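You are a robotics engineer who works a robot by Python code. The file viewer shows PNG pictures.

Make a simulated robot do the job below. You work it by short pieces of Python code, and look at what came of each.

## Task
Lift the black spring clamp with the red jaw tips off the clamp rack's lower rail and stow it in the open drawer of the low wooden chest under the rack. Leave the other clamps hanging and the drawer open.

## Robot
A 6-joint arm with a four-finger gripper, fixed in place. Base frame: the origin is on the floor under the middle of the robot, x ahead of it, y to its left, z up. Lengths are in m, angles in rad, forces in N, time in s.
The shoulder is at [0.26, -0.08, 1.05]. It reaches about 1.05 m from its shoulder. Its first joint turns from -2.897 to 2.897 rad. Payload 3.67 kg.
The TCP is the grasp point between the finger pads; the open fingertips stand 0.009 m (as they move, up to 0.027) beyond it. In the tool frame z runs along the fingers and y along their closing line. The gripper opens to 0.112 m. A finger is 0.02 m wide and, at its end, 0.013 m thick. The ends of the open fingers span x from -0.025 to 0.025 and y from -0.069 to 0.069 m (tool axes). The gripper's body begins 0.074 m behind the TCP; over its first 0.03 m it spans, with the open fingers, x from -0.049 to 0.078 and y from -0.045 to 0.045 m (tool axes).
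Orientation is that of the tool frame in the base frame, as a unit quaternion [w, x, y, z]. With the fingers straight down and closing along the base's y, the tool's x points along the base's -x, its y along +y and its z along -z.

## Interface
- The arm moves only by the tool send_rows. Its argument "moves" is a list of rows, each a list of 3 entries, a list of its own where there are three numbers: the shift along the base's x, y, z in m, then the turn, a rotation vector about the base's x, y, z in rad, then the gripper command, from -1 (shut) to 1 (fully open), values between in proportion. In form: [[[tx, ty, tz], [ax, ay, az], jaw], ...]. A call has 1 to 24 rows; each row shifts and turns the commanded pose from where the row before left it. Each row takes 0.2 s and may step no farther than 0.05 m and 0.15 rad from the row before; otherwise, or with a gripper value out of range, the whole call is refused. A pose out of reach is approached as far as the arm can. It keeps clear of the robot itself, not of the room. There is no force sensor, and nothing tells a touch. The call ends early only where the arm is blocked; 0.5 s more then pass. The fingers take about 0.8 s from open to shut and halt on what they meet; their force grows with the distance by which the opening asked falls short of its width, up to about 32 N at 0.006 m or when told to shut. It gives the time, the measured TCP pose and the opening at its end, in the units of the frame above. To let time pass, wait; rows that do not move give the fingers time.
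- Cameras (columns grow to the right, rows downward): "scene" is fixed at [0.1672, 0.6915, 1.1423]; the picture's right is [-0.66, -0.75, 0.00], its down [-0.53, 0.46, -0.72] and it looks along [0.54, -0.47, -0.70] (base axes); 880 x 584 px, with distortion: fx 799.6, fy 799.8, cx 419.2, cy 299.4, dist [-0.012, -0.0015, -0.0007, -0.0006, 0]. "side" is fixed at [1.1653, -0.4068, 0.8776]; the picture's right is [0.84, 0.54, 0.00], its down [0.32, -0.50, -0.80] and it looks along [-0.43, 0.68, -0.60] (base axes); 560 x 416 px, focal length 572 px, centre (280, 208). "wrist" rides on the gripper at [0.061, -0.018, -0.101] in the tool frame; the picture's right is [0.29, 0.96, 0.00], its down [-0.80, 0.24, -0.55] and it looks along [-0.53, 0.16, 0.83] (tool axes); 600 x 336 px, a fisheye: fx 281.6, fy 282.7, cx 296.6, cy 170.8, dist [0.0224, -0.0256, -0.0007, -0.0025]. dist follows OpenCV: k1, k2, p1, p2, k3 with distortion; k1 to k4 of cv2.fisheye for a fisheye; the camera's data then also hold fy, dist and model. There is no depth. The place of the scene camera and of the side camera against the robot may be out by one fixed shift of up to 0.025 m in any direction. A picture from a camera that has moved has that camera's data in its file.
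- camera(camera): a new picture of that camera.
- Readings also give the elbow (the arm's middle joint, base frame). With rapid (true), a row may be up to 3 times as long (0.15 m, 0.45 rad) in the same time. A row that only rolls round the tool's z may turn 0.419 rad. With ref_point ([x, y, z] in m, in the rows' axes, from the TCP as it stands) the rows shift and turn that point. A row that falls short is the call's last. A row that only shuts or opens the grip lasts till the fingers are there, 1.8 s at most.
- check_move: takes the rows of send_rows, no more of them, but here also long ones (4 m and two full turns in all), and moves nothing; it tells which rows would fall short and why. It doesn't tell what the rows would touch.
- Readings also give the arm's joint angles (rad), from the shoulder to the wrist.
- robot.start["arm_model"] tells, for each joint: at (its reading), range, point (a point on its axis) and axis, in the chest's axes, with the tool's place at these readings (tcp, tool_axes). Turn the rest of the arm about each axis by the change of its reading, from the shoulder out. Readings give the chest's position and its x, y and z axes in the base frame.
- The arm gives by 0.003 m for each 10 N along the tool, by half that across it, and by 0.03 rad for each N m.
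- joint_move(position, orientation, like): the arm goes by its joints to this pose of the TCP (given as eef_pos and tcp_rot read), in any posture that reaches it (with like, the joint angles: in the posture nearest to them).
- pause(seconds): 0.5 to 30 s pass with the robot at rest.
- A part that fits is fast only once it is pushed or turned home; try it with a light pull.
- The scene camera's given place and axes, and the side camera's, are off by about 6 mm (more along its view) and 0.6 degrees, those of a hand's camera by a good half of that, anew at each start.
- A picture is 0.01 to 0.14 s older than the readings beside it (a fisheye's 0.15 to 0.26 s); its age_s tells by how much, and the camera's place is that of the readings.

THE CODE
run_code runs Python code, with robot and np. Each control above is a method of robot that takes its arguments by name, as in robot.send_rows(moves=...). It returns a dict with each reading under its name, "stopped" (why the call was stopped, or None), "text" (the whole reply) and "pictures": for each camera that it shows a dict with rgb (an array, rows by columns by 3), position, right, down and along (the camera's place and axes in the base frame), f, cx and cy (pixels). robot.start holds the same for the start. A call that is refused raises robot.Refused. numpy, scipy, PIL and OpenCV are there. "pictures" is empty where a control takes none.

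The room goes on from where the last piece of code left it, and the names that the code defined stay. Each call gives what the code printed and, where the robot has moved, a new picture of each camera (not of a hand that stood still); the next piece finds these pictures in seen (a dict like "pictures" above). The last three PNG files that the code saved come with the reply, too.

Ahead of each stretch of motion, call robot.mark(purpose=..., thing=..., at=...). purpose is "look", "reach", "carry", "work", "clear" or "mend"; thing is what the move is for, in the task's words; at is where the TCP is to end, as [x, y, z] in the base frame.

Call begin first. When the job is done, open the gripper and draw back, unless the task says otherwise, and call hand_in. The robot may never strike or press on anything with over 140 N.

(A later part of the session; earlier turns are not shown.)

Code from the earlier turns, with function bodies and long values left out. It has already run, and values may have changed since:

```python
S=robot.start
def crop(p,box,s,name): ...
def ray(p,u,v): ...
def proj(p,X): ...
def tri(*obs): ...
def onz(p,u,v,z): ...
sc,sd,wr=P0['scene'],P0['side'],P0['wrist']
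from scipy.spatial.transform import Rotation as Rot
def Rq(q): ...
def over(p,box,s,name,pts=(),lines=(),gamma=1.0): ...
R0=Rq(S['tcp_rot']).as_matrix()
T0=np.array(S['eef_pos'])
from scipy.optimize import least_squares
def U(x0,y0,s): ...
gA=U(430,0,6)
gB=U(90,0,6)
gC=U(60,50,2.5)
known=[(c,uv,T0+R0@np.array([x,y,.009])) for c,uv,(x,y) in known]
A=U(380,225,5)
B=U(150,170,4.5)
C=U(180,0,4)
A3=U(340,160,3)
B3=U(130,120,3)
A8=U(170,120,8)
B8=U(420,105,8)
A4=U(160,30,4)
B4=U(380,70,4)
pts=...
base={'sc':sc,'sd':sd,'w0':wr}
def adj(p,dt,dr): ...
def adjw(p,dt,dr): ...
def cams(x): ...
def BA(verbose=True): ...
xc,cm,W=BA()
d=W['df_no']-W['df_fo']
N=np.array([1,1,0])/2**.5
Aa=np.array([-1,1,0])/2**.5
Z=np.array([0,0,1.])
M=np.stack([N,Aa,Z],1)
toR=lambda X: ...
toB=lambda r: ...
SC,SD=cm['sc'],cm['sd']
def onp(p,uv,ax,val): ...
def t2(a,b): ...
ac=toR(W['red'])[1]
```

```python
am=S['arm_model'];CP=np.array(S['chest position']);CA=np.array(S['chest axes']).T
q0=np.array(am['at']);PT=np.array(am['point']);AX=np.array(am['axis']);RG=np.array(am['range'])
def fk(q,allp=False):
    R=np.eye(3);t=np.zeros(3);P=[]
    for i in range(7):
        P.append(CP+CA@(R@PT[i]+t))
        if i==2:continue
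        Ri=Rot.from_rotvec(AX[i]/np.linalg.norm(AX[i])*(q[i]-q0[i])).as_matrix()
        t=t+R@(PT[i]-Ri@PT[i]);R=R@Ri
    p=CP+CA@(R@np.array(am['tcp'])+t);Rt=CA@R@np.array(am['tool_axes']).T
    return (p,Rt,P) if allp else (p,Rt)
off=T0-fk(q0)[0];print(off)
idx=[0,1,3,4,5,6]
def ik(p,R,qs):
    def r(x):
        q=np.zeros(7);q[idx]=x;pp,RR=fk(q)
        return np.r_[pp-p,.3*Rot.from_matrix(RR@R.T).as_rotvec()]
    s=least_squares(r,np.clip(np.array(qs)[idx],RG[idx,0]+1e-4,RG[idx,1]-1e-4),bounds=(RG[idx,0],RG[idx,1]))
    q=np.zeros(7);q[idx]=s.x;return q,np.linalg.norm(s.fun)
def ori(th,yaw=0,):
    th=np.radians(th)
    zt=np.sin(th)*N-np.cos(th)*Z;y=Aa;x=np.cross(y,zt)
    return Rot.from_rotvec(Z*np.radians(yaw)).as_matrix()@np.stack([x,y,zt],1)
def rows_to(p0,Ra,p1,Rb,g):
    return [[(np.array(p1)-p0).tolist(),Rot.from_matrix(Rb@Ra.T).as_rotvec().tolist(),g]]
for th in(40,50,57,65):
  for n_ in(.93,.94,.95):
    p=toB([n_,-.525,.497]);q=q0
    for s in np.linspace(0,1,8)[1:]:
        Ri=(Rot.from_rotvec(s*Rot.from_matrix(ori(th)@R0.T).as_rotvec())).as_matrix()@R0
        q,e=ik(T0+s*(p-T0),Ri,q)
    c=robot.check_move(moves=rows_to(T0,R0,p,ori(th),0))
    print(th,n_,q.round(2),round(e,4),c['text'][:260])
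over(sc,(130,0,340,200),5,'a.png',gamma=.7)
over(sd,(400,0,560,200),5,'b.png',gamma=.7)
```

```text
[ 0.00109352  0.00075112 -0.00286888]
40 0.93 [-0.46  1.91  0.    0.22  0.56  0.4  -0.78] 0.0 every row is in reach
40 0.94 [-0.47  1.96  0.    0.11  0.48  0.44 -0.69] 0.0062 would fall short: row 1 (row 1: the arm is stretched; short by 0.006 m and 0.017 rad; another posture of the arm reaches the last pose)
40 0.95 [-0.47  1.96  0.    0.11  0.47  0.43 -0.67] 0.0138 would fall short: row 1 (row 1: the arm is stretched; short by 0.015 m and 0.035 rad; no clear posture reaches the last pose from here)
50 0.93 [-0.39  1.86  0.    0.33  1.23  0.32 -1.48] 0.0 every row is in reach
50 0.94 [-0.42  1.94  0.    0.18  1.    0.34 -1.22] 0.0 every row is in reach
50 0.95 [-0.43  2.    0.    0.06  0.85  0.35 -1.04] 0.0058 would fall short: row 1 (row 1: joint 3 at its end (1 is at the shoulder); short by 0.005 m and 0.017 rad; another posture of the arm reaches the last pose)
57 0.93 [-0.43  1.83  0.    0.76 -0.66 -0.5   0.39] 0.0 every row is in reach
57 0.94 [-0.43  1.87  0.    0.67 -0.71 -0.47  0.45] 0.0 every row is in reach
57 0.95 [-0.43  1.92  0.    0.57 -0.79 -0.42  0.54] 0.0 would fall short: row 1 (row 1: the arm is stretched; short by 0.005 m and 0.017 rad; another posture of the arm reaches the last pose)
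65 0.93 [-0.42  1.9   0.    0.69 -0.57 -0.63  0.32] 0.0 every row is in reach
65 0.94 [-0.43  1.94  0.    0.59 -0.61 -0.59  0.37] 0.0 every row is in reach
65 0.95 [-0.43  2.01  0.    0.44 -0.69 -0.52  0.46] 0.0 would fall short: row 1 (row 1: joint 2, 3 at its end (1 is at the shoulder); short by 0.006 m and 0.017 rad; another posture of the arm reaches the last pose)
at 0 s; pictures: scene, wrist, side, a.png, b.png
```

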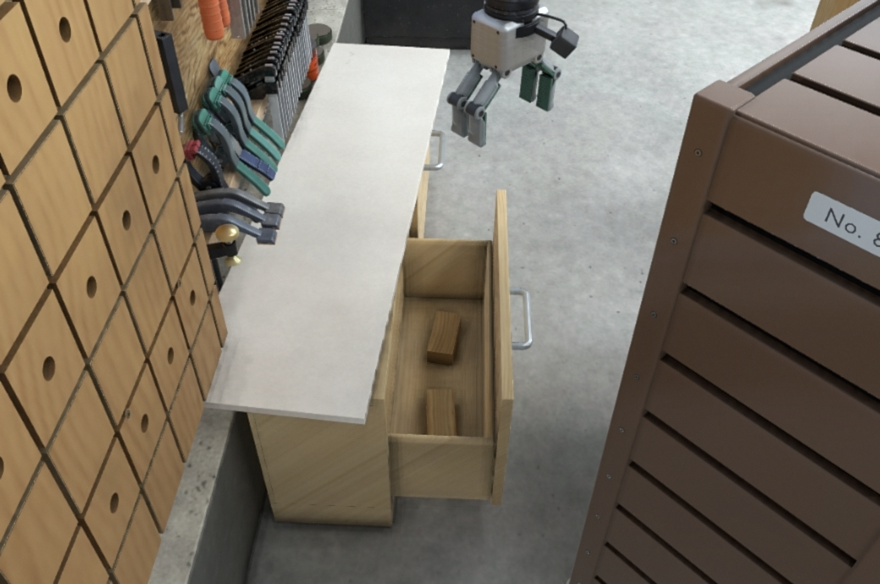

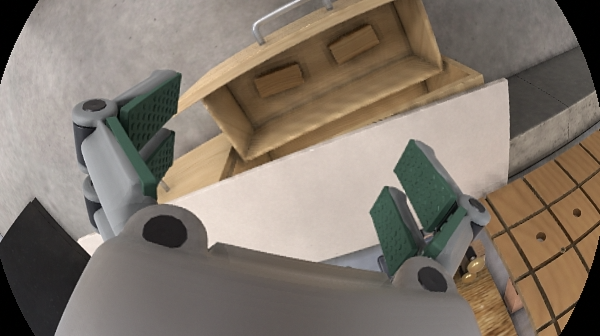

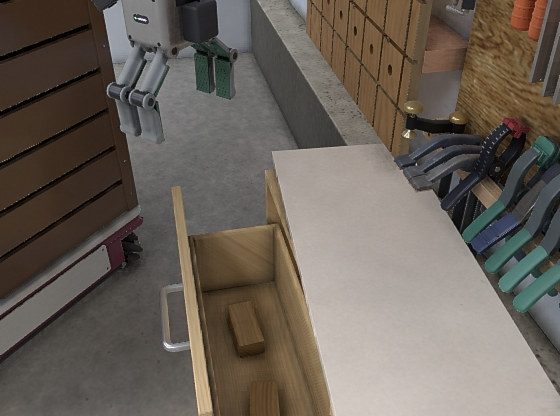

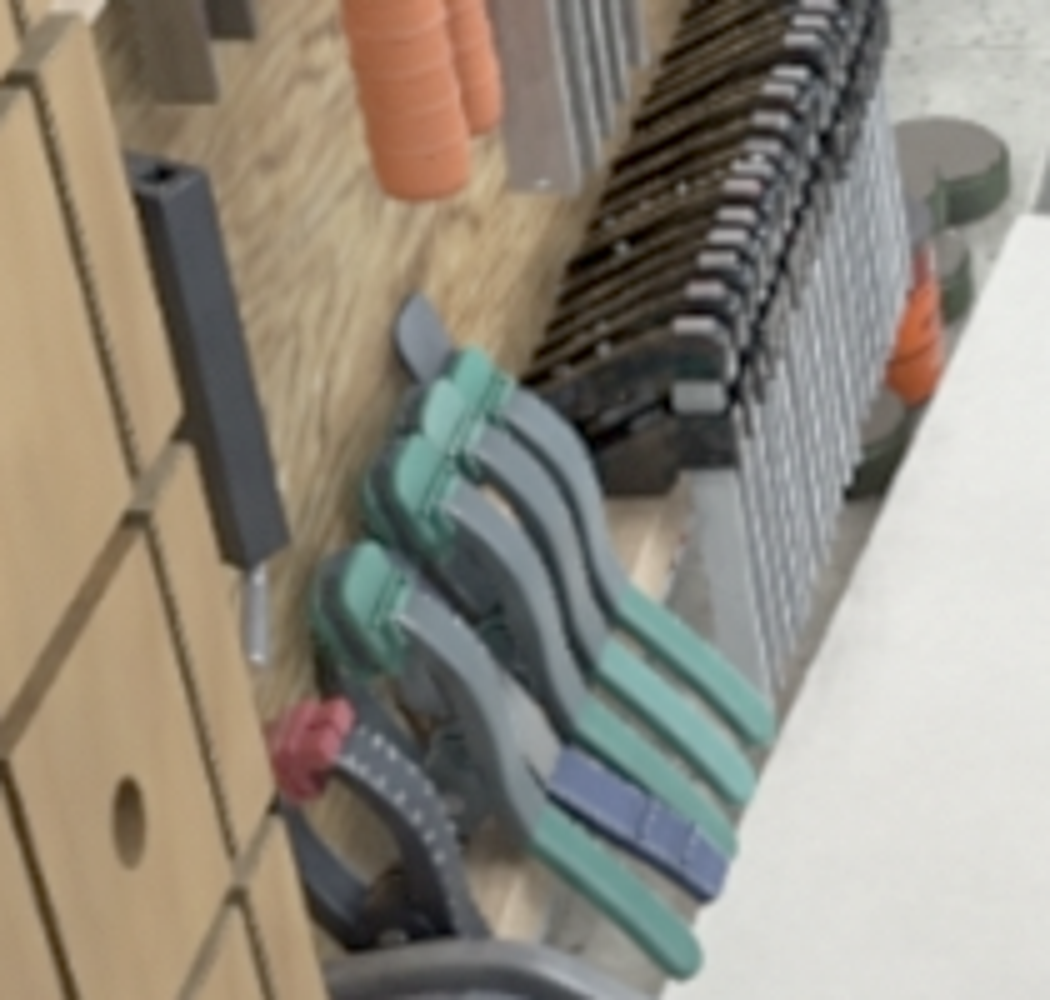

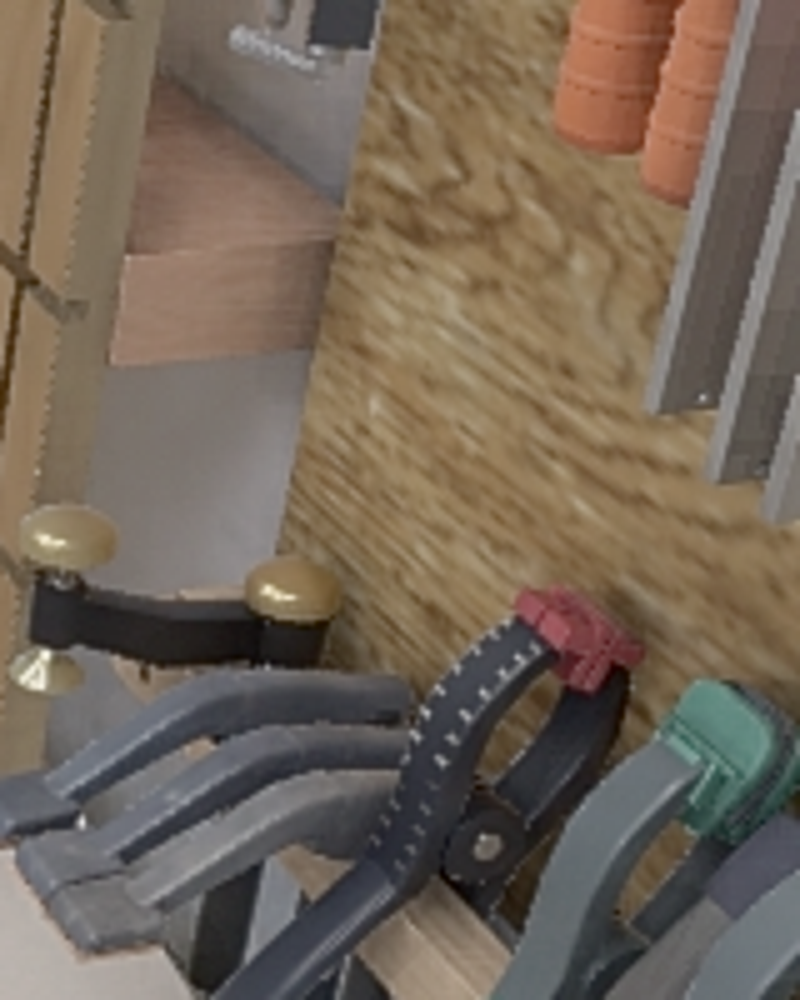

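```python
A5=U(130,0,5);B5=U(400,0,5)
print('orange1',t2(A5(422,180),B5(600,130)))
print('orange2',t2(A5(470,120),B5(678,185)))
print('bar dot',t2(A5(543,182),B5(702,398)))
print('bar front corner',t2(A5(580,192),B5(652,412)))
def line_nz(obs):
    A_=[];b_=[]
    for p,uv in obs:
        o,d=ray(p,*uv);o=o@M;d=d@M;nn=np.array([d[2],-d[0]]);nn/=np.linalg.norm(nn);A_.append(nn);b_.append(nn@o[[0,2]])
    return np.linalg.lstsq(np.array(A_),np.array(b_),rcond=None)[0].round(4)
print('rail front top',line_nz([(SD,B8(490,625)),(SD,B8(600,757)),(SC,A5(655,515)),(SC,A5(638,580)),(SC,A8(505,470))]))
print('rail front bottom',line_nz([(SD,B8(415,685)),(SD,B8(535,825)),(SC,A5(685,520)),(SC,A5(665,590)),(SC,A8(555,480))]))
for z in(.42,.43):print('rail',z,onp(SD,B8(545,690),2,z),onp(SD,B8(600,625),2,z))
print('grey3 knee',t2(A8(500,570),B8(310,420)))
print('grey3 pad join',t2(A8(790,695),B8(60,590)))
print('grey1 knee',t2(A8(430,765),B8(190,250)))
print('grey2 knee',t2(A8(460,645),B8(240,345)))
print('rear knob on a=-.386',onp(SD,B8(310,100),1,-.386))
for nm,uv in [('side top near front',B(175,298)),('side top near back',B(572,241))]:print(nm,onp(SD,uv,1,-.28))
print('drawer side top',t2(A(44,1043),B(560,243)))
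print('floor front',onp(SC,A(517,372),2,.073),onp(SD,B(238,549),2,.073))
print('side top far',onp(SC,A(400,78),1,-.712),'near',onp(SC,A(300,1050),1,-.29))
print('slab back',t2((205,403),(384,144)))
```

```text
orange1 (array([ 0.9127, -0.5589,  0.6582]), [0.0008, 0.0008])
orange2 (array([ 0.909 , -0.5938,  0.6581]), [0.0003, 0.0003])
bar dot (array([ 0.9028, -0.6265,  0.6255]), [0.0002, 0.0002])
bar front corner (array([ 0.8928, -0.6256,  0.6231]), [0.0001, 0.0001])
rail front top [0.9282 0.4351]
rail front bottom [0.9292 0.4111]
rail 0.42 [ 0.9424 -0.5352  0.42  ] [ 0.9617 -0.5191  0.42  ]
rail 0.43 [ 0.9331 -0.5479  0.43  ] [ 0.952  -0.5322  0.43  ]
grey3 knee (array([ 0.91  , -0.5005,  0.4586]), [0.0015, 0.0015])
grey3 pad join (array([ 0.8652, -0.5039,  0.4315]), [0.0003, 0.0003])
grey1 knee (array([ 0.9113, -0.4459,  0.4605]), [0.0007, 0.0007])
grey2 knee (array([ 0.91  , -0.476 ,  0.4602]), [0.0028, 0.0028])
rear knob on a=-.386 [ 0.9665 -0.386   0.4545]
side top near front [ 0.5363 -0.28    0.2107]
side top near back [ 0.7003 -0.28    0.2118]
drawer side top (array([ 0.6893, -0.2821,  0.2129]), [0.0055, 0.0055])
floor front [ 0.5446 -0.6983  0.073 ] [ 0.5495 -0.2863  0.073 ]
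side top far [ 0.5926 -0.712   0.204 ] near [ 0.6125 -0.29    0.2023]
slab back (array([ 0.9127, -0.235 ,  0.3269]), [0.0036, 0.0036])
at 0 s; pictures: none, as the robot has not moved
```

```python
from scipy.optimize import minimize
for n_ in(.89,.905,.96):print('upper grey bars',onp(SC,A5(185,100),0,n_),onp(SC,A5(232,38),0,n_))
print('black bar',t2(A5(258,660),B5(272,25)),t2(A5(255,560),B5(340,40)))
def oriD(sx,tn,ta):
    # tool down, tool x along sx*a ; lean tn (deg, tip toward +n), ta (deg, tip toward +a)
    x=sx*Aa;z=-Z;R=np.stack([x,np.cross(z,x),z],1)
    return Rot.from_rotvec(N*np.radians(ta)).as_matrix()@Rot.from_rotvec(-Aa*np.radians(tn)).as_matrix()@R
print(toR(oriD(1,10,10)[:,2]))
def lowest(n_,a_,R,qs):
    def f(x):
        q=np.zeros(7);q[idx]=x;return fk(q)
    cons={'type':'eq','fun':lambda x:np.r_[(f(x)[0]@M)[:2]-[n_,a_],Rot.from_matrix(f(x)[1]@R.T).as_rotvec()]}
    s=minimize(lambda x:f(x)[0][2],np.array(qs)[idx],constraints=[cons],bounds=[(l+.02,h-.02) for l,h in RG[idx]],method='SLSQP')
    return round(s.fun,3),s.x.round(2),s.success
for sx in(1,-1):
  for a_ in(-.36,-.43,-.5):
    for tn,ta in((0,0),(10,0),(10,-15),(10,15)):
        out=[]
        for q5,q6 in((0,-.3),(-1.3,-.3),(1.3,.3)):
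            r=lowest(.62,a_,oriD(sx,tn,ta),[-.3,2,0,.8,q5,q6,(.33-.785+sx*1.57)-q5])
            if r[2]:out.append((r[0],r[1].tolist()))
        print(sx,a_,tn,ta,sorted(set((o[0],tuple(o[1])) for o in out)))
```

```text
upper grey bars [ 0.89   -0.3578  0.7751] [ 0.89   -0.39    0.7731]
upper grey bars [ 0.905  -0.3957  0.757 ] [ 0.905  -0.4296  0.7549]
upper grey bars [ 0.96   -0.5346  0.6907] [ 0.96   -0.5747  0.6881]
black bar (array([ 0.9198, -0.3916,  0.6277]), [0.0039, 0.0039]) (array([ 0.9254, -0.4212,  0.6338]), [0.0016, 0.0016])
[ 0.1736  0.171  -0.9698]
1 -0.36 0 0 [(np.float64(0.237), (-0.68, 2.04, 0.82, -0.0, 0.28, 1.47)), (np.float64(0.289), (-0.55, 1.83, 1.31, -1.57, 0.0, 2.9))]
1 -0.36 10 0 [(np.float64(0.224), (-0.67, 2.04, 0.99, -0.32, -0.07, 1.77)), (np.float64(0.229), (-0.67, 2.04, 0.87, 0.34, 0.06, 1.12))]
1 -0.36 10 -15 [(np.float64(0.234), (-0.6, 2.04, 0.78, 1.96, -0.24, -0.64))]
1 -0.36 10 15 [(np.float64(0.228), (-0.42, 2.04, 1.05, -1.49, -0.31, 2.72)), (np.float64(0.244), (-0.5, 2.04, 0.73, 0.86, 0.4, 0.51))]
1 -0.43 0 0 [(np.float64(0.246), (-0.55, 2.04, 0.76, -0.0, 0.34, 1.33)), (np.float64(0.367), (-0.42, 1.65, 1.5, -1.57, 0.0, 2.77))]
1 -0.43 10 0 [(np.float64(0.227), (-0.49, 2.04, 0.99, -0.74, -0.07, 2.02)), (np.float64(0.236), (-0.52, 2.04, 0.81, 0.34, 0.14, 0.97))]
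1 -0.43 10 -15 [(np.float64(0.238), (-0.44, 2.04, 0.75, 2.04, -0.2, -0.87))]
1 -0.43 10 15 [(np.float64(0.244), (-0.23, 2.03, 0.98, -1.92, -0.33, 2.98)), (np.float64(0.256), (-0.38, 2.04, 0.67, 0.72, 0.48, 0.54))]
1 -0.5 0 0 [(np.float64(0.262), (-0.42, 2.04, 0.67, -0.0, 0.43, 1.21))]
1 -0.5 10 0 [(np.float64(0.234), (-0.28, 2.04, 0.96, -1.47, -0.08, 2.54)), (np.float64(0.249), (-0.39, 2.04, 0.72, 0.3, 0.23, 0.89))]
1 -0.5 10 -15 [(np.float64(0.246), (-0.28, 2.04, 0.71, 2.25, -0.18, -1.23))]
1 -0.5 10 15 [(np.float64(0.275), (-0.27, 2.04, 0.57, 0.59, 0.58, 0.57)), (np.float64(0.322), (-0.11, 1.82, 1.18, -2.04, -0.35, 2.98))]
-1 -0.36 0 0 [(np.float64(0.237), (-0.68, 2.04, 0.82, -0.0, 0.28, -1.67)), (np.float64(0.289), (-0.55, 1.83, 1.31, -1.57, 0.0, -0.24))]
-1 -0.36 10 0 [(np.float64(0.224), (-0.67, 2.04, 0.99, -0.32, -0.07, -1.37)), (np.float64(0.229), (-0.67, 2.04, 0.87, 0.34, 0.06, -2.03))]
-1 -0.36 10 -15 []
-1 -0.36 10 15 [(np.float64(0.228), (-0.42, 2.04, 1.05, -1.49, -0.31, -0.42)), (np.float64(0.244), (-0.5, 2.04, 0.73, 0.85, 0.4, -2.63))]
-1 -0.43 0 0 [(np.float64(0.246), (-0.55, 2.04, 0.76, -0.0, 0.34, -1.81)), (np.float64(0.367), (-0.42, 1.65, 1.5, -1.57, 0.0, -0.37))]
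-1 -0.43 10 0 [(np.float64(0.227), (-0.49, 2.04, 0.99, -0.74, -0.07, -1.12)), (np.float64(0.236), (-0.52, 2.04, 0.81, 0.34, 0.14, -2.17))]
-1 -0.43 10 -15 []
-1 -0.43 10 15 [(np.float64(0.241), (-0.23, 2.04, 0.96, -1.94, -0.34, -0.14)), (np.float64(0.256), (-0.38, 2.04, 0.67, 0.72, 0.48, -2.6))]
-1 -0.5 0 0 [(np.float64(0.262), (-0.42, 2.04, 0.67, -0.0, 0.43, -1.93))]
-1 -0.5 10 0 [(np.float64(0.234), (-0.28, 2.04, 0.96, -1.47, -0.08, -0.6)), (np.float64(0.249), (-0.39, 2.04, 0.72, 0.3, 0.23, -2.25))]
-1 -0.5 10 -15 []
-1 -0.5 10 15 [(np.float64(0.263), (-0.08, 2.04, 0.82, -2.34, -0.44, 0.14)), (np.float64(0.275), (-0.27, 2.04, 0.57, 0.59, 0.58, -2.57))]
at 0 s; pictures: none, as the robot has not moved
```

```python
def Q(x):
    q=np.zeros(7);q[idx]=x;return q
def jac(q):
    p,R=fk(q);J=[]
    for i in idx:
        qq=q.copy();qq[i]+=1e-5;p2,R2=fk(qq);J.append(np.r_[(p2-p),.3*Rot.from_matrix(R2@R.T).as_rotvec()]/1e-5)
    return np.array(J).T
def sv(q):
    J=jac(q);return round(np.linalg.svd(J)[1][-1]*np.sign(np.linalg.det(J)),4)
print('start',sv(q0))
for th in(48,52,56):
    for qs in([-.4,1.86,0,.4,1.2,.3,-1.4],[-.43,1.85,0,.7,-.7,-.45,.4]):
        for back in(0,.08):
            R=ori(th);q,e=ik(toB([.941,-.526,.510])-back*R[:,2]-off,R,qs);print(th,back,q.round(2),round(e,4),sv(q))
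he=np.array([.093,0,.107])
rng=np.random.default_rng(0)
for sx in(1,-1):
    sols={}
    def hp(x):
        p,R=fk(Q(x));return (p+off+R@he)@M,M.T@R,(p+off)@M
    def ineq(x):
        h,R,p=hp(x)
        return np.r_[h[0]-.605,.63-h[0],h[1]+.44,-.375-h[1],.2-abs(R[2,1]),sx*R[1,0]-.7,.2-abs(R[0,0]),(-.39-p[1])]
    for t in range(25):
        x0=np.array([-.5,2,.8,rng.uniform(-2.5,2.5),rng.uniform(-.4,.4),0]);x0[5]=np.clip((-.45+sx*1.57)-x0[3],-2.9,2.9)
        s=minimize(lambda x:hp(x)[0][2],x0,constraints=[{'type':'ineq','fun':ineq}],bounds=[(l+.01,h-.01) for l,h in RG[idx]],method='SLSQP')
        if s.success:sols[round(s.fun,3)]=s.x
    for k in sorted(sols):
        h,R,p=hp(sols[k]);print(sx,k,sols[k].round(2),'h',h.round(3),'tcp',p.round(3),'zt',R[:,2].round(2),sv(Q(sols[k])))
```

```text
start 0.0278
48 0 [-0.41  1.84  0.    0.33  1.03  0.32 -1.26] 0.0 0.0253
48 0.08 [-0.3   1.52  0.    0.93  1.8   0.36 -2.15] 0.0 0.0389
48 0 [-0.42  1.77  0.    0.78 -0.92 -0.34  0.64] 0.0 -0.0376
48 0.08 [-0.41  1.5   0.    1.25 -0.61 -0.49  0.3 ] 0.0 -0.0737
52 0 [-0.38  1.84  0.    0.34  1.31  0.32 -1.55] 0.0 0.0244
52 0.08 [-0.27  1.54  0.    0.96  2.01  0.44 -2.39] 0.0 0.0472
52 0 [-0.43  1.78  0.    0.78 -0.78 -0.4   0.51] 0.0 -0.0465
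52 0.08 [-0.41  1.52  0.    1.26 -0.55 -0.58  0.24] 0.0 -0.0866
56 0 [-0.35  1.86  0.    0.35  1.57  0.36 -1.82] 0.0 0.0247
56 0.08 [-0.25  1.57  0.    0.98  2.15  0.53 -2.54] 0.0 0.0577
56 0 [-0.43  1.8   0.    0.77 -0.69 -0.47  0.43] 0.0 -0.0541
56 0.08 [-0.4   1.55  0.    1.26 -0.52 -0.68  0.2 ] 0.0 -0.0984
1 0.092 [-0.51  2.05  1.03 -1.57  0.26  2.99] h [ 0.605 -0.375  0.092] tcp [ 0.595 -0.436  0.22 ] zt [-0.02 -0.26 -0.96] 0.0228
1 0.097 [-0.51  2.05  0.83  1.58 -0.25 -0.3 ] h [ 0.605 -0.375  0.097] tcp [ 0.582 -0.43   0.226] zt [ 0.17 -0.31 -0.93] -0.0293
1 0.109 [-0.48  2.05  0.93 -0.04 -0.07  1.09] h [ 0.605 -0.375  0.109] tcp [ 0.6   -0.459  0.223] zt [ 0.22 -0.07 -0.97] -0.0133
-1 0.093 [-0.31  2.05  1.1  -1.33 -0.43 -0.46] h [ 0.605 -0.44   0.093] tcp [ 0.595 -0.39   0.225] zt [ 0.27  0.32 -0.91] -0.0435
-1 0.094 [-0.25  2.05  1.08 -1.74 -0.38 -0.54] h [ 0.605 -0.44   0.094] tcp [ 0.571 -0.39   0.223] zt [ 0.14  0.34 -0.93] -0.0305
-1 0.107 [-0.33  2.05  0.77  1.18  0.46 -2.88] h [ 0.605 -0.44   0.107] tcp [ 0.592 -0.39   0.239] zt [ 0.29  0.32 -0.9 ] 0.0566
-1 0.109 [-0.37  2.05  0.76  0.87  0.5  -2.97] h [ 0.605 -0.44   0.109] tcp [ 0.571 -0.39   0.238] zt [ 0.14  0.34 -0.93] 0.0659
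at 0 s; pictures: none, as the robot has not moved
```

```python
def quat(R):
    x,y,z,w=Rot.from_matrix(R).as_quat();return [float(w),float(x),float(y),float(z)]
TH=50;RGs=ori(TH);G=toB([.941,-.525,.510])
pre=G-.11*RGs[:,2]
qp,e=ik(pre-off,RGs,[-.41,1.52,0,1.26,-.55,-.58,.24]);print(qp.round(3),e)
path=[toR(fk(q0+s*(qp-q0))[0]) for s in np.linspace(0,1,6)];print(np.array(path))
THING='black spring clamp with the red jaw tips'
robot.mark(purpose='reach',thing=THING,at=pre.round(4).tolist())
r=robot.joint_move(position=pre.tolist(),orientation=quat(RGs),like=qp.tolist())
print(r['text']);print(toR(r['eef_pos']))
```

```text
[-0.402  1.433  0.     1.392 -0.543 -0.588  0.212] 1.0671181331535893e-11
[[ 0.542  -0.5159  0.5864]
 [ 0.6094 -0.5398  0.5716]
 [ 0.6774 -0.5529  0.5648]
 [ 0.7429 -0.5546  0.5653]
 [ 0.8032 -0.545   0.572 ]
 [ 0.8554 -0.5248  0.5836]]
time: 2.3
eef_pos: [0.9769, 0.2337, 0.5811]
tcp_rot: [0.39, -0.346, 0.837, 0.162]
width: 0.1119
joint angles: [-0.401, 1.431, 0.0, 1.396, -0.541, -0.592, 0.209]
elbow: [0.6515, 0.0884, 1.0676]
chest position: [0.2611, -0.0001, 1.0496]
chest axes: [[1.0, 0.0, -0.0018], [0.0, 1.0, -0.0004], [0.0018, 0.0004, 1.0]]
[ 0.856  -0.5255  0.5811]
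at 2 s; pictures: scene, wrist, side
```

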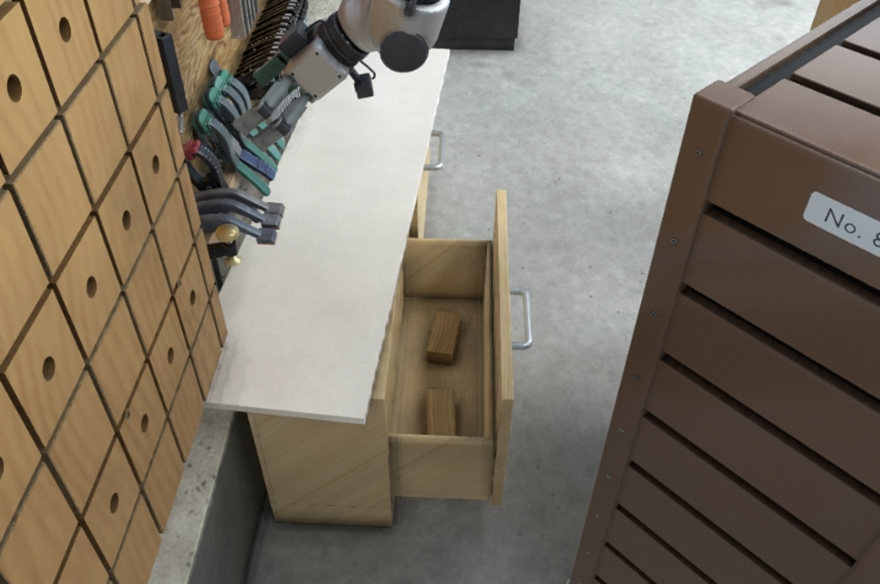

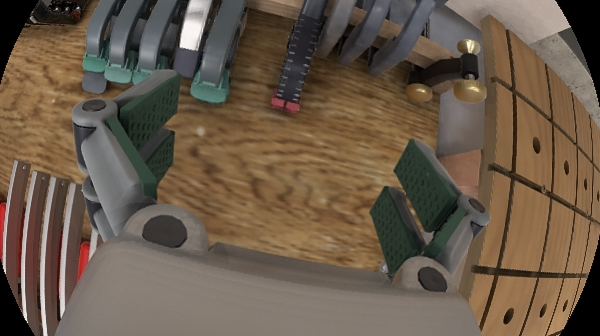

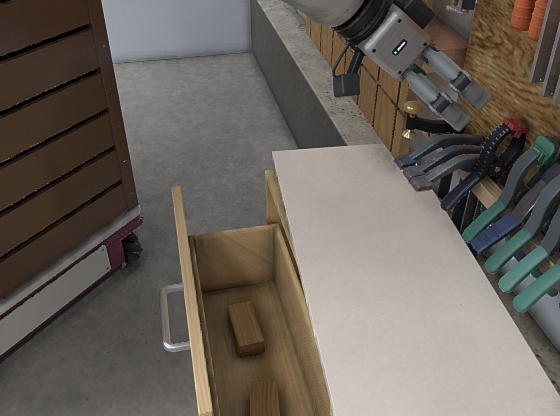

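```python
P1=dict(seen);r1=r
base['w1']=P1['wrist'];cm=cams(xc)
R1=Rq(r['tcp_rot']).as_matrix();T1=np.array(r['eef_pos']);print((M.T@R1).round(3))
pp=[W['red'],W['knob'],W['knob2'],toB([.9537,-.5144,.5122]),toB([.9531,-.5345,.5122]),toB([.9621,-.588,.5252]),toB([.9228,-.5263,.4457])]
L=[[toB([.9285,-.7,z]),toB([.9285,-.35,z])] for z in(.435,.411)]
over(cm['w1'],(180,0,500,130),4.5,'a.png',pp,L,gamma=.6)
over(cm['w1'],(250,0,360,125),9,'b.png',gamma=.6)
tips=[T1+R1@np.array([x,y,0.009]) for x in(-.025,-.005,.005,.025) for y in(-.069,-.056,.056,.069)]
over(adj(P1['side'],xc[0:3]+xc[9:12],xc[12:15]),(320,0,560,170),5,'c.png',tips,gamma=.7)
```

```text
[[-0.643  0.001  0.766]
 [ 0.002  1.     0.   ]
 [-0.766  0.001 -0.643]]
at 2 s; pictures: a.png, b.png, c.png
```

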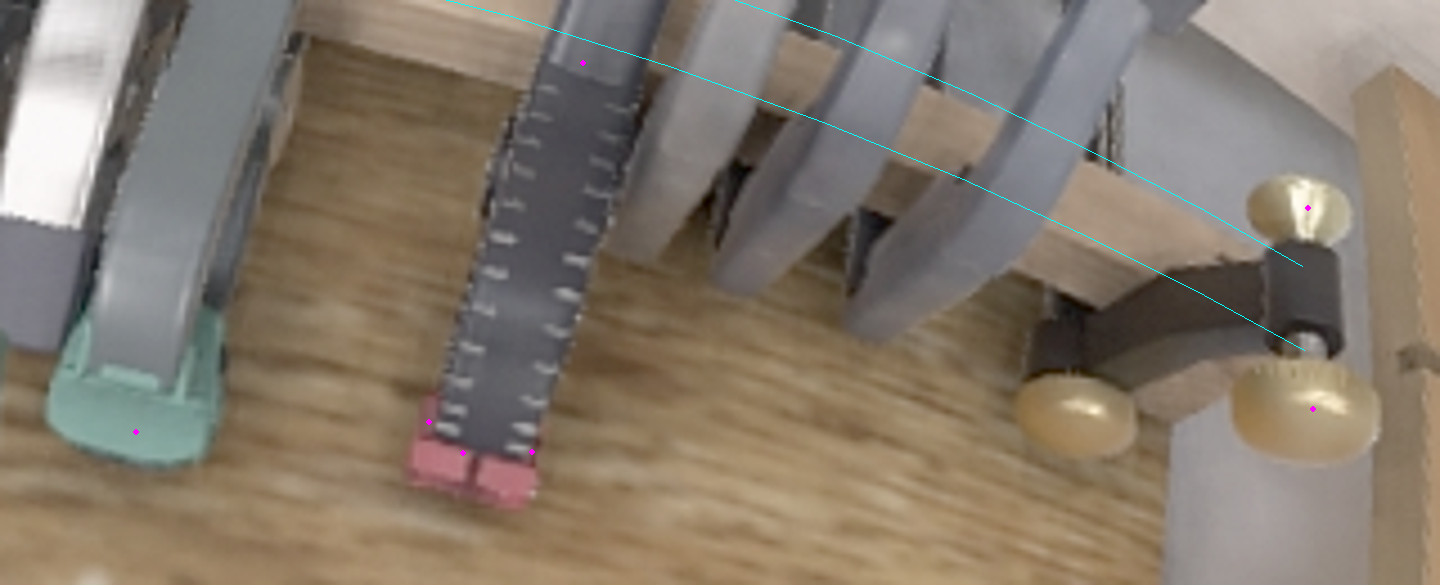

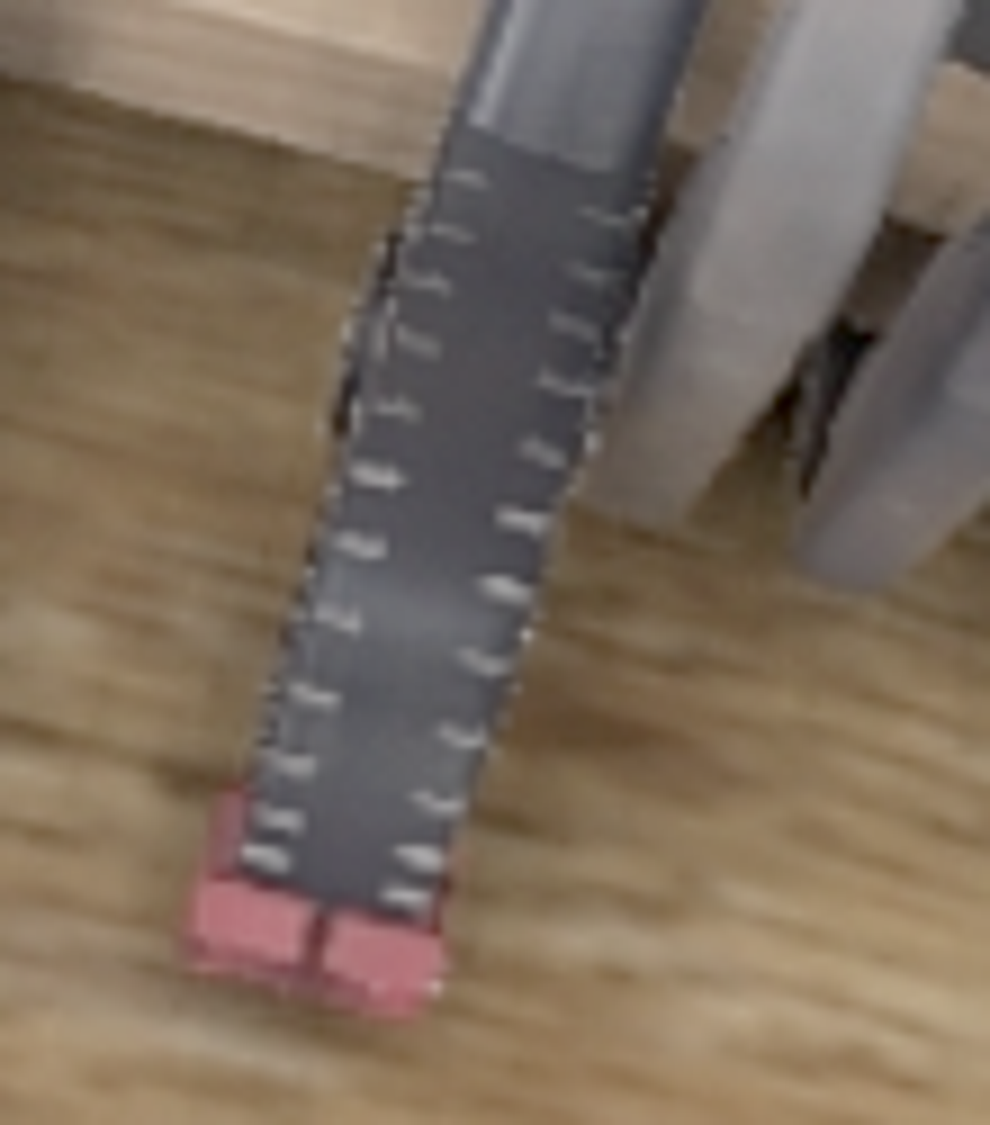

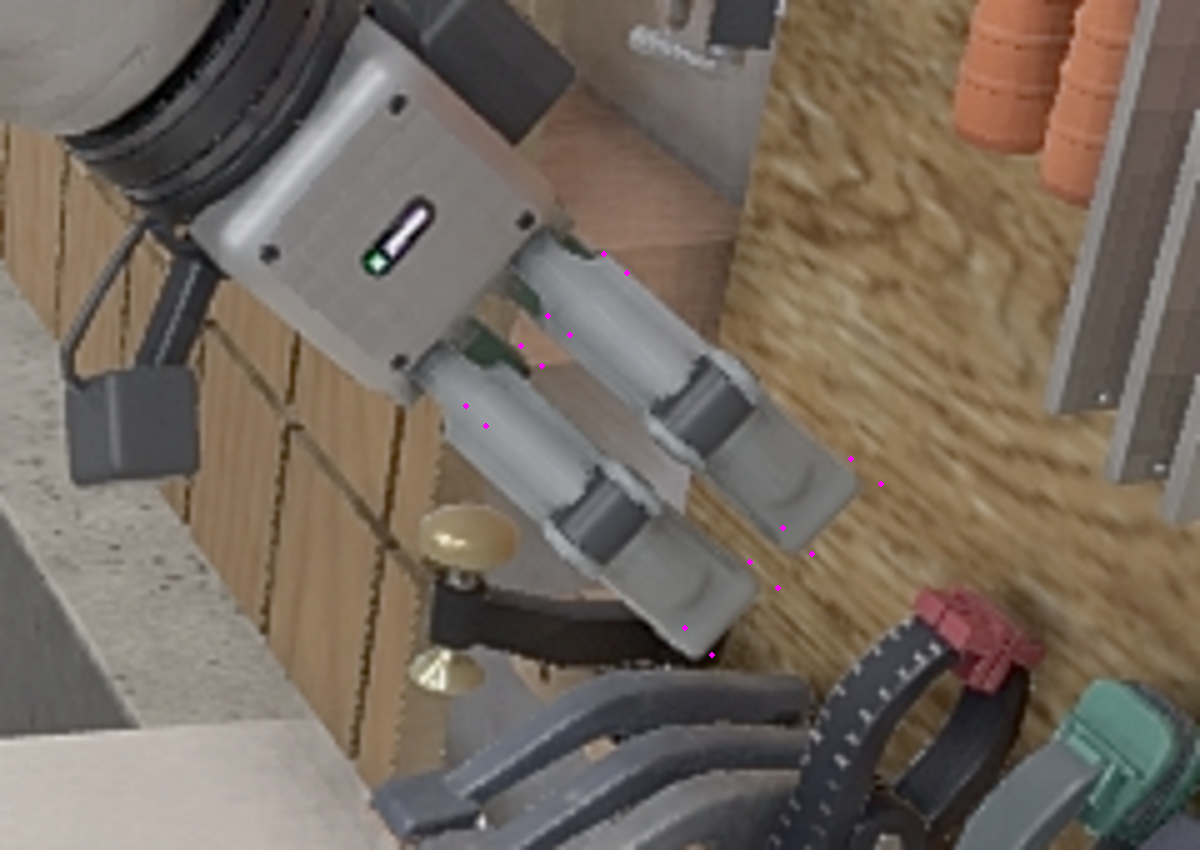

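```python
D=U(180,0,4.5);E=U(250,0,9);F=U(320,0,5)
pts['knob']['w1']=D(1305,412);pts['knob2']['w1']=D(1299,210)
pts['knob3']={'sd':B8(310,102),'w1':D(1076,416)}
pts['arm+']={'sc':A8(218,262),'sd':B8(664,146),'w1':E(435,922)}
pts['arm-']={'sc':A8(250,195),'sd':B8(725,205),'w1':E(235,872)}
pts['join']={'sd':B8(445,550),'w1':E(545,152)}
del pts['red']
known+=[('sd',F(866,483),T1+R1@np.array([-.025,-.069,.009])),('sd',F(795,556),T1+R1@np.array([-.005,-.069,.009])),('sd',F(764,590),T1+R1@np.array([.005,-.069,.009])),('sd',F(699,660),T1+R1@np.array([.025,-.069,.009]))]
xc,cm,W=BA(False);SC,SD,W1=cm['sc'],cm['sd'],cm['w1'];print(xc.reshape(-1,3).round(4))
for n in('knob','knob3','arm+','arm-','join','slab','df_ni','df_fi','body','b1_ff','b1_fb','b1_nf','b1_nb','b2_nf','b2_nb','floor_nb','floor_fb'):print(n,toR(W[n]),{k:(proj(cm[k],W[n])[0]-uv).round(1).tolist() for k,uv in pts[n].items()})
print('red',onp(W1,E(186,935),0,.959),onp(W1,E(448,975),0,.959))
print('mid arm',onp(W1,E(318,540),0,.930),onp(W1,E(550,600),0,.930))
print('join',onp(W1,E(450,120),0,.923),onp(W1,E(660,175),0,.923))
print('green pad edge',onp(W1,D(224,390),0,.957),'green arm',onp(W1,D(215,220),0,.935))
print('grey rear end',onp(W1,D(608,255),2,.458),onp(W1,D(655,265),2,.458),'grey mid',onp(W1,E(690,290),2,.46),onp(W1,E(830,320),2,.46))
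print('board edge',tri((SD,*B5(300,400)),(W1,*D(1168,500))),)
for nn in(.98,.99,1.0,1.01):print(nn,onp(SD,B5(300,420),0,nn),onp(W1,D(1168,500),0,nn))
```

```text
[[-0.0121 -0.0007 -0.0072]
 [-0.005   0.0028 -0.0007]
 [ 0.0105 -0.0006 -0.0096]
 [ 0.0031 -0.0029  0.0003]
 [ 0.0016  0.0027  0.0031]
 [ 0.0038  0.0002 -0.0075]
 [-0.0001  0.0117 -0.0007]]
knob [ 0.8917 -0.3857  0.4792] {'sc': [0.2, 0.1], 'sd': [0.3, -0.0], 'w1': [0.0, 0.0]}
knob3 [ 0.9672 -0.3899  0.4554] {'sd': [-0.1, 0.4], 'w1': [-0.0, 0.2]}
arm+ [ 0.9572 -0.5139  0.5123] {'sc': [-0.2, -0.0], 'sd': [-0.2, -0.2], 'w1': [-0.1, -0.1]}
arm- [ 0.9567 -0.5335  0.5128] {'sc': [-0.3, -0.1], 'sd': [-0.2, -0.7], 'w1': [-0.1, -0.5]}
join [ 0.9277 -0.5246  0.444 ] {'sd': [0.1, -0.2], 'w1': [0.0, -0.1]}
slab [ 0.7061 -0.2151  0.3273] {'sc': [-0.9, -0.2], 'sd': [-0.6, 0.0], 'w0': [-0.1, -0.3]}
df_ni [ 0.5329 -0.2685  0.3112] {'sc': [0.1, 0.0], 'sd': [0.2, -0.0]}
df_fi [ 0.5333 -0.7227  0.3071] {'sc': [0.3, 0.0], 'sd': [0.2, -0.0]}
body [ 0.6855 -0.2575  0.3154] {'sc': [-0.1, 0.0], 'sd': [0.3, -0.4], 'w0': [-0.4, -0.3]}
b1_ff [ 0.598  -0.4582  0.0941] {'sc': [1.0, -0.0], 'sd': [1.4, 0.0], 'w0': [0.2, -0.1]}
b1_fb [ 0.6407 -0.4557  0.0942] {'sc': [-0.3, -0.3], 'sd': [-0.1, 0.3], 'w0': [0.4, -0.5]}
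b1_nf [ 0.5911 -0.3602  0.097 ] {'sd': [-0.6, 0.2], 'w0': [0.3, 0.6]}
b1_nb [ 0.634  -0.3549  0.0929] {'sd': [-0.2, 0.1], 'w0': [0.1, 0.2]}
b2_nf [ 0.6015 -0.5342  0.0945] {'sc': [-0.8, 0.2], 'sd': [-1.2, -0.1], 'w0': [-0.4, 0.3]}
b2_nb [ 0.6445 -0.5411  0.0927] {'sc': [-0.0, 0.0], 'sd': [-0.4, 0.1], 'w0': [0.3, 0.6]}
floor_nb [ 0.6953 -0.2879  0.071 ] {'sd': [0.3, -0.1], 'w0': [-0.2, -0.3]}
floor_fb [ 0.6969 -0.7057  0.0619] {'sc': [-0.2, -0.1], 'w0': [-0.0, -0.4]}
red [ 0.959  -0.5362  0.5197] [ 0.959  -0.5111  0.5166]
mid arm [ 0.93   -0.5348  0.4912] [ 0.93   -0.5139  0.4904]
join [ 0.923  -0.5342  0.4476] [ 0.923  -0.5142  0.4464]
green pad edge [ 0.957  -0.5735  0.5146] green arm [ 0.935  -0.5816  0.4918]
grey rear end [ 0.9673 -0.5072  0.458 ] [ 0.9653 -0.4973  0.458 ] grey mid [ 0.9207 -0.5094  0.46  ] [ 0.9181 -0.4969  0.46  ]
board edge (array([0.9399, 0.4384, 0.4828]), [0.0187, 0.0187])
0.98 [ 0.98   -0.3531  0.4947] [ 0.98   -0.3506  0.4593]
0.99 [ 0.99   -0.3364  0.4864] [ 0.99   -0.3429  0.4536]
1.0 [ 1.     -0.3198  0.4781] [ 1.     -0.3353  0.448 ]
1.01 [ 1.01   -0.3031  0.4698] [ 1.01   -0.3276  0.4423]
at 2 s; pictures: none, as the robot has not moved
```

```python
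cur=dict(p=pre.copy(),R=RGs.copy())
def mkrows(poses,jaws):
    rows=[];p,R=cur['p'],cur['R']
    for (p2,R2),g in zip(poses,jaws):
        rows.append([(p2-p).tolist(),Rot.from_matrix(R2@R.T).as_rotvec().tolist(),float(g)]);p,R=p2,R2
    return rows
def send(poses,jaws):
    if np.isscalar(jaws):jaws=[jaws]*len(poses)
    r=robot.send_rows(moves=mkrows(poses,jaws));cur['p'],cur['R']=poses[-1]
    print(r['text']);print('rack',toR(r['eef_pos']),'aim',toR(cur['p']),'rot err',Rot.from_matrix(Rq(r['tcp_rot']).as_matrix()@cur['R'].T).as_rotvec().round(3))
    return r
G=toB([.943,-.524,.510])
ss=[.04,.11,.21,.33,.46,.6,.73,.85,.94,1]
poses=[(pre+s*(G-pre),RGs) for s in ss]
print(robot.check_move(moves=mkrows(poses,[-.17]*10))['text'])
robot.mark(purpose='reach',thing=THING,at=G.round(4).tolist())
r=send(poses,-.17)
```

```text
every row is in reach
time: 4.6
eef_pos: [1.0369, 0.2955, 0.5104]
tcp_rot: [0.388, -0.348, 0.838, 0.162]
width: 0.0463
joint angles: [-0.429, 1.77, 0.0, 0.784, -0.846, -0.367, 0.578]
elbow: [0.6299, 0.0877, 0.9309]
joints allow a turn about the tool's z of: [2.443, -3.491]
chest position: [0.2612, -0.0, 1.0495]
chest axes: [[1.0, 0.0, -0.0019], [0.0, 1.0, -0.0005], [0.0019, 0.0005, 1.0]]
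rack [ 0.9421 -0.5242  0.5104] aim [ 0.943 -0.524  0.51 ] rot err [-0.002  0.004  0.002]
at 5 s; pictures: scene, wrist, side
```

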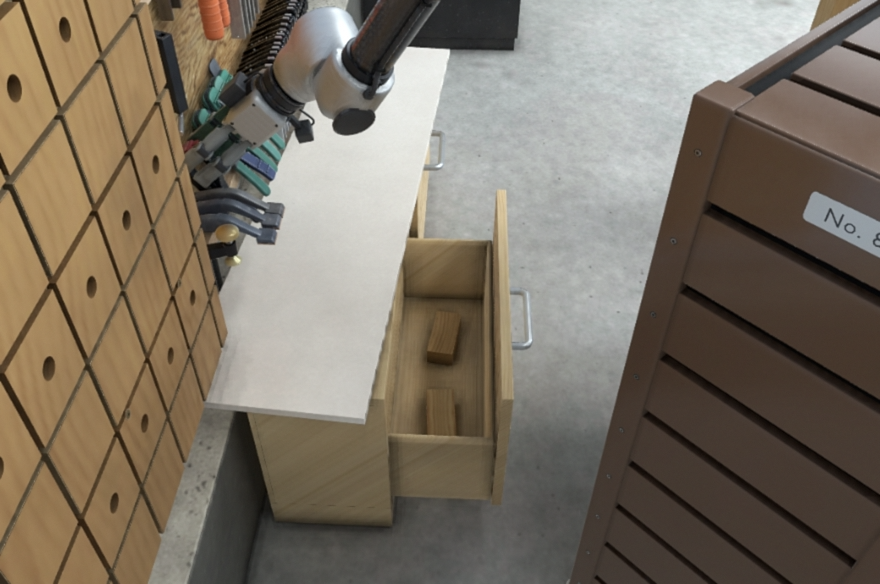

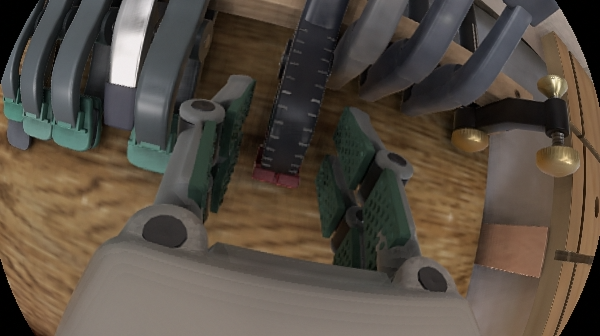

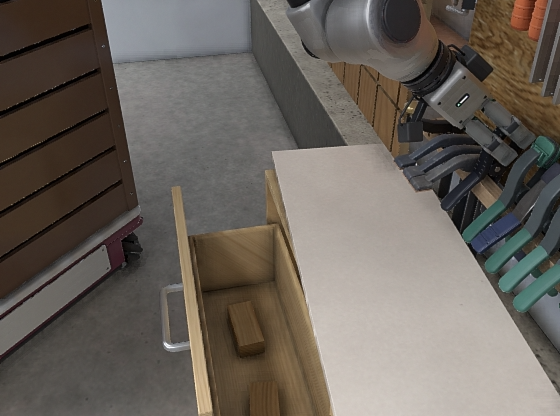

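```python
P2=dict(seen);r2=r
def fix(P):
    return adj(P['scene'],xc[0:3]+xc[3:6],xc[6:9]),adj(P['side'],xc[0:3]+xc[9:12],xc[12:15]),adjw(P['wrist'],xc[15:18],xc[18:21])
s2,d2,w2=fix(P2)
R2=Rq(r['tcp_rot']).as_matrix();T2=np.array(r['eef_pos'])
tips=[T2+R2@np.array([x,y,0.025]) for x in(-.025,-.005,.005,.025) for y in(-.023,.023)]
over(w2,(170,30,430,260),4.5,'a.png',tips+[W['arm+'],W['arm-']],gamma=.6)
over(d2,(420,60,560,220),7,'b.png',tips,gamma=.6)
over(s2,(170,80,300,220),7,'c.png',tips,gamma=.6)
```

```text
at 5 s; pictures: a.png, b.png, c.png
```

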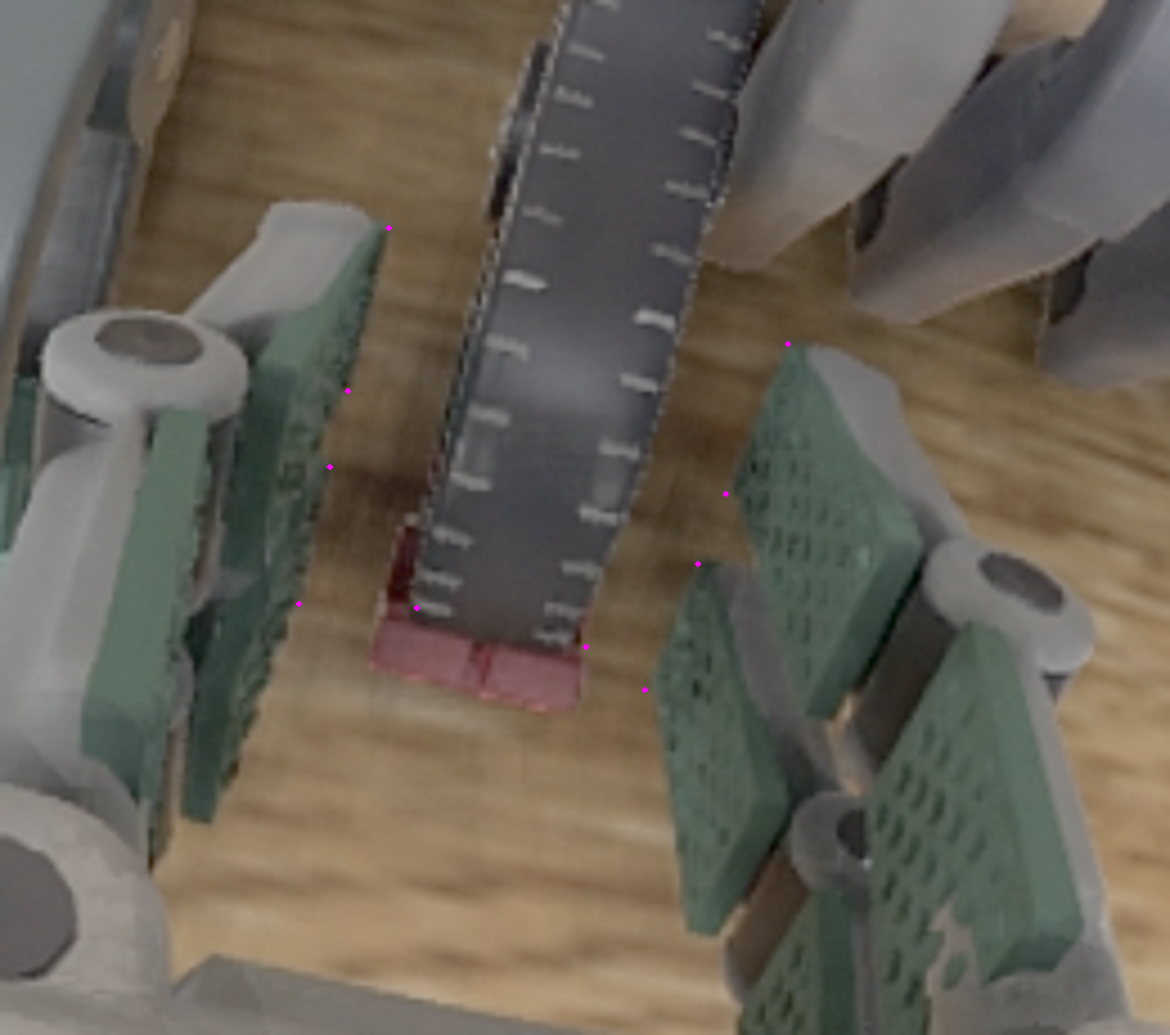

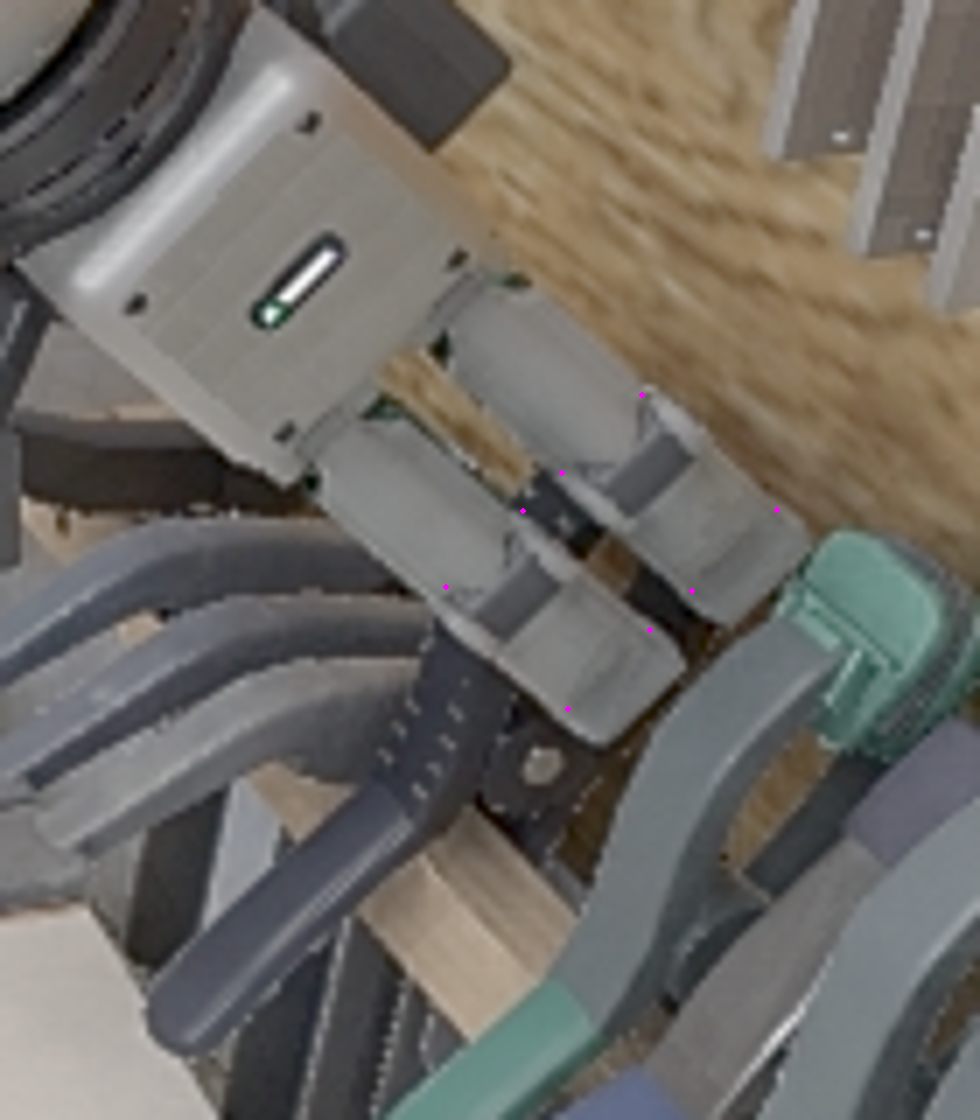

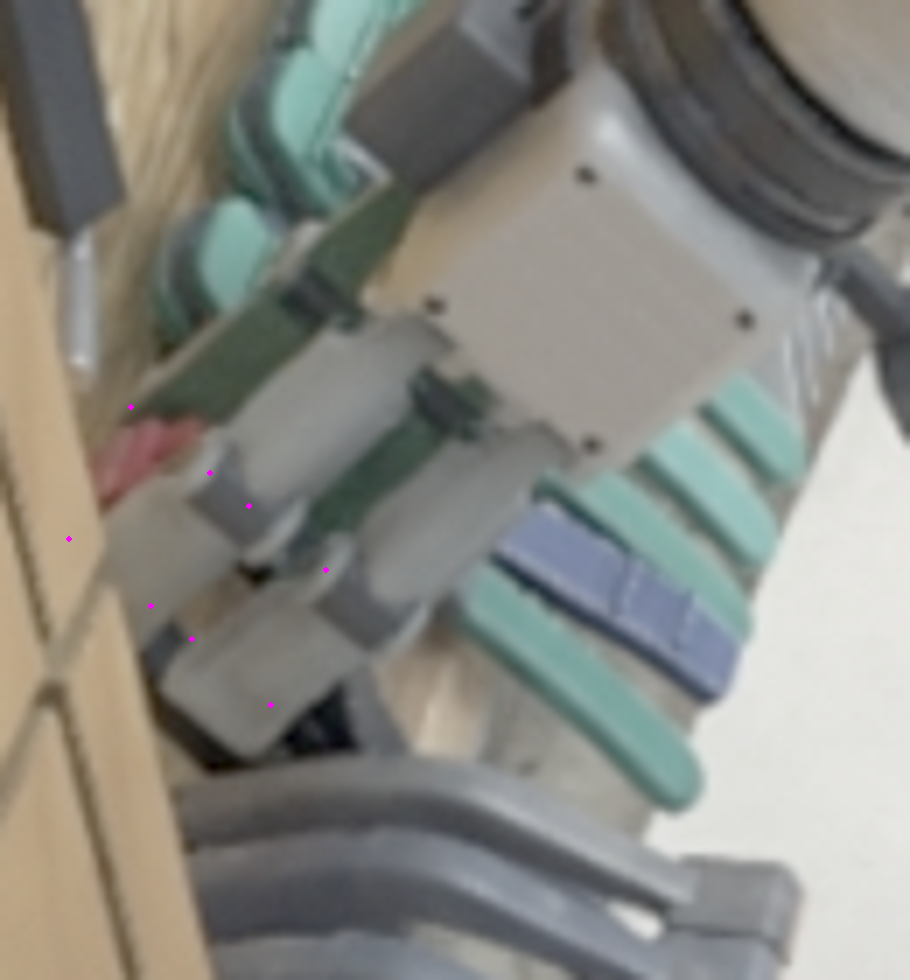

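```python
robot.mark(purpose='reach',thing=THING,at=G.round(4).tolist())
r=send([(G,RGs)],-1)
```

```text
time: 5.8
eef_pos: [1.0366, 0.2951, 0.5101]
tcp_rot: [0.391, -0.345, 0.838, 0.161]
width: 0.0243
joint angles: [-0.431, 1.77, 0.0, 0.785, -0.826, -0.368, 0.559]
elbow: [0.6315, 0.0908, 0.9264]
joints allow a turn about the tool's z of: [2.443, -3.491]
chest position: [0.2611, -0.0, 1.0496]
chest axes: [[1.0, 0.0, -0.0018], [0.0, 1.0, -0.0004], [0.0018, 0.0004, 1.0]]
rack [ 0.9417 -0.5243  0.5101] aim [ 0.943 -0.524  0.51 ] rot err [ 0.    -0.    -0.004]
at 6 s; pictures: scene, wrist, side
```

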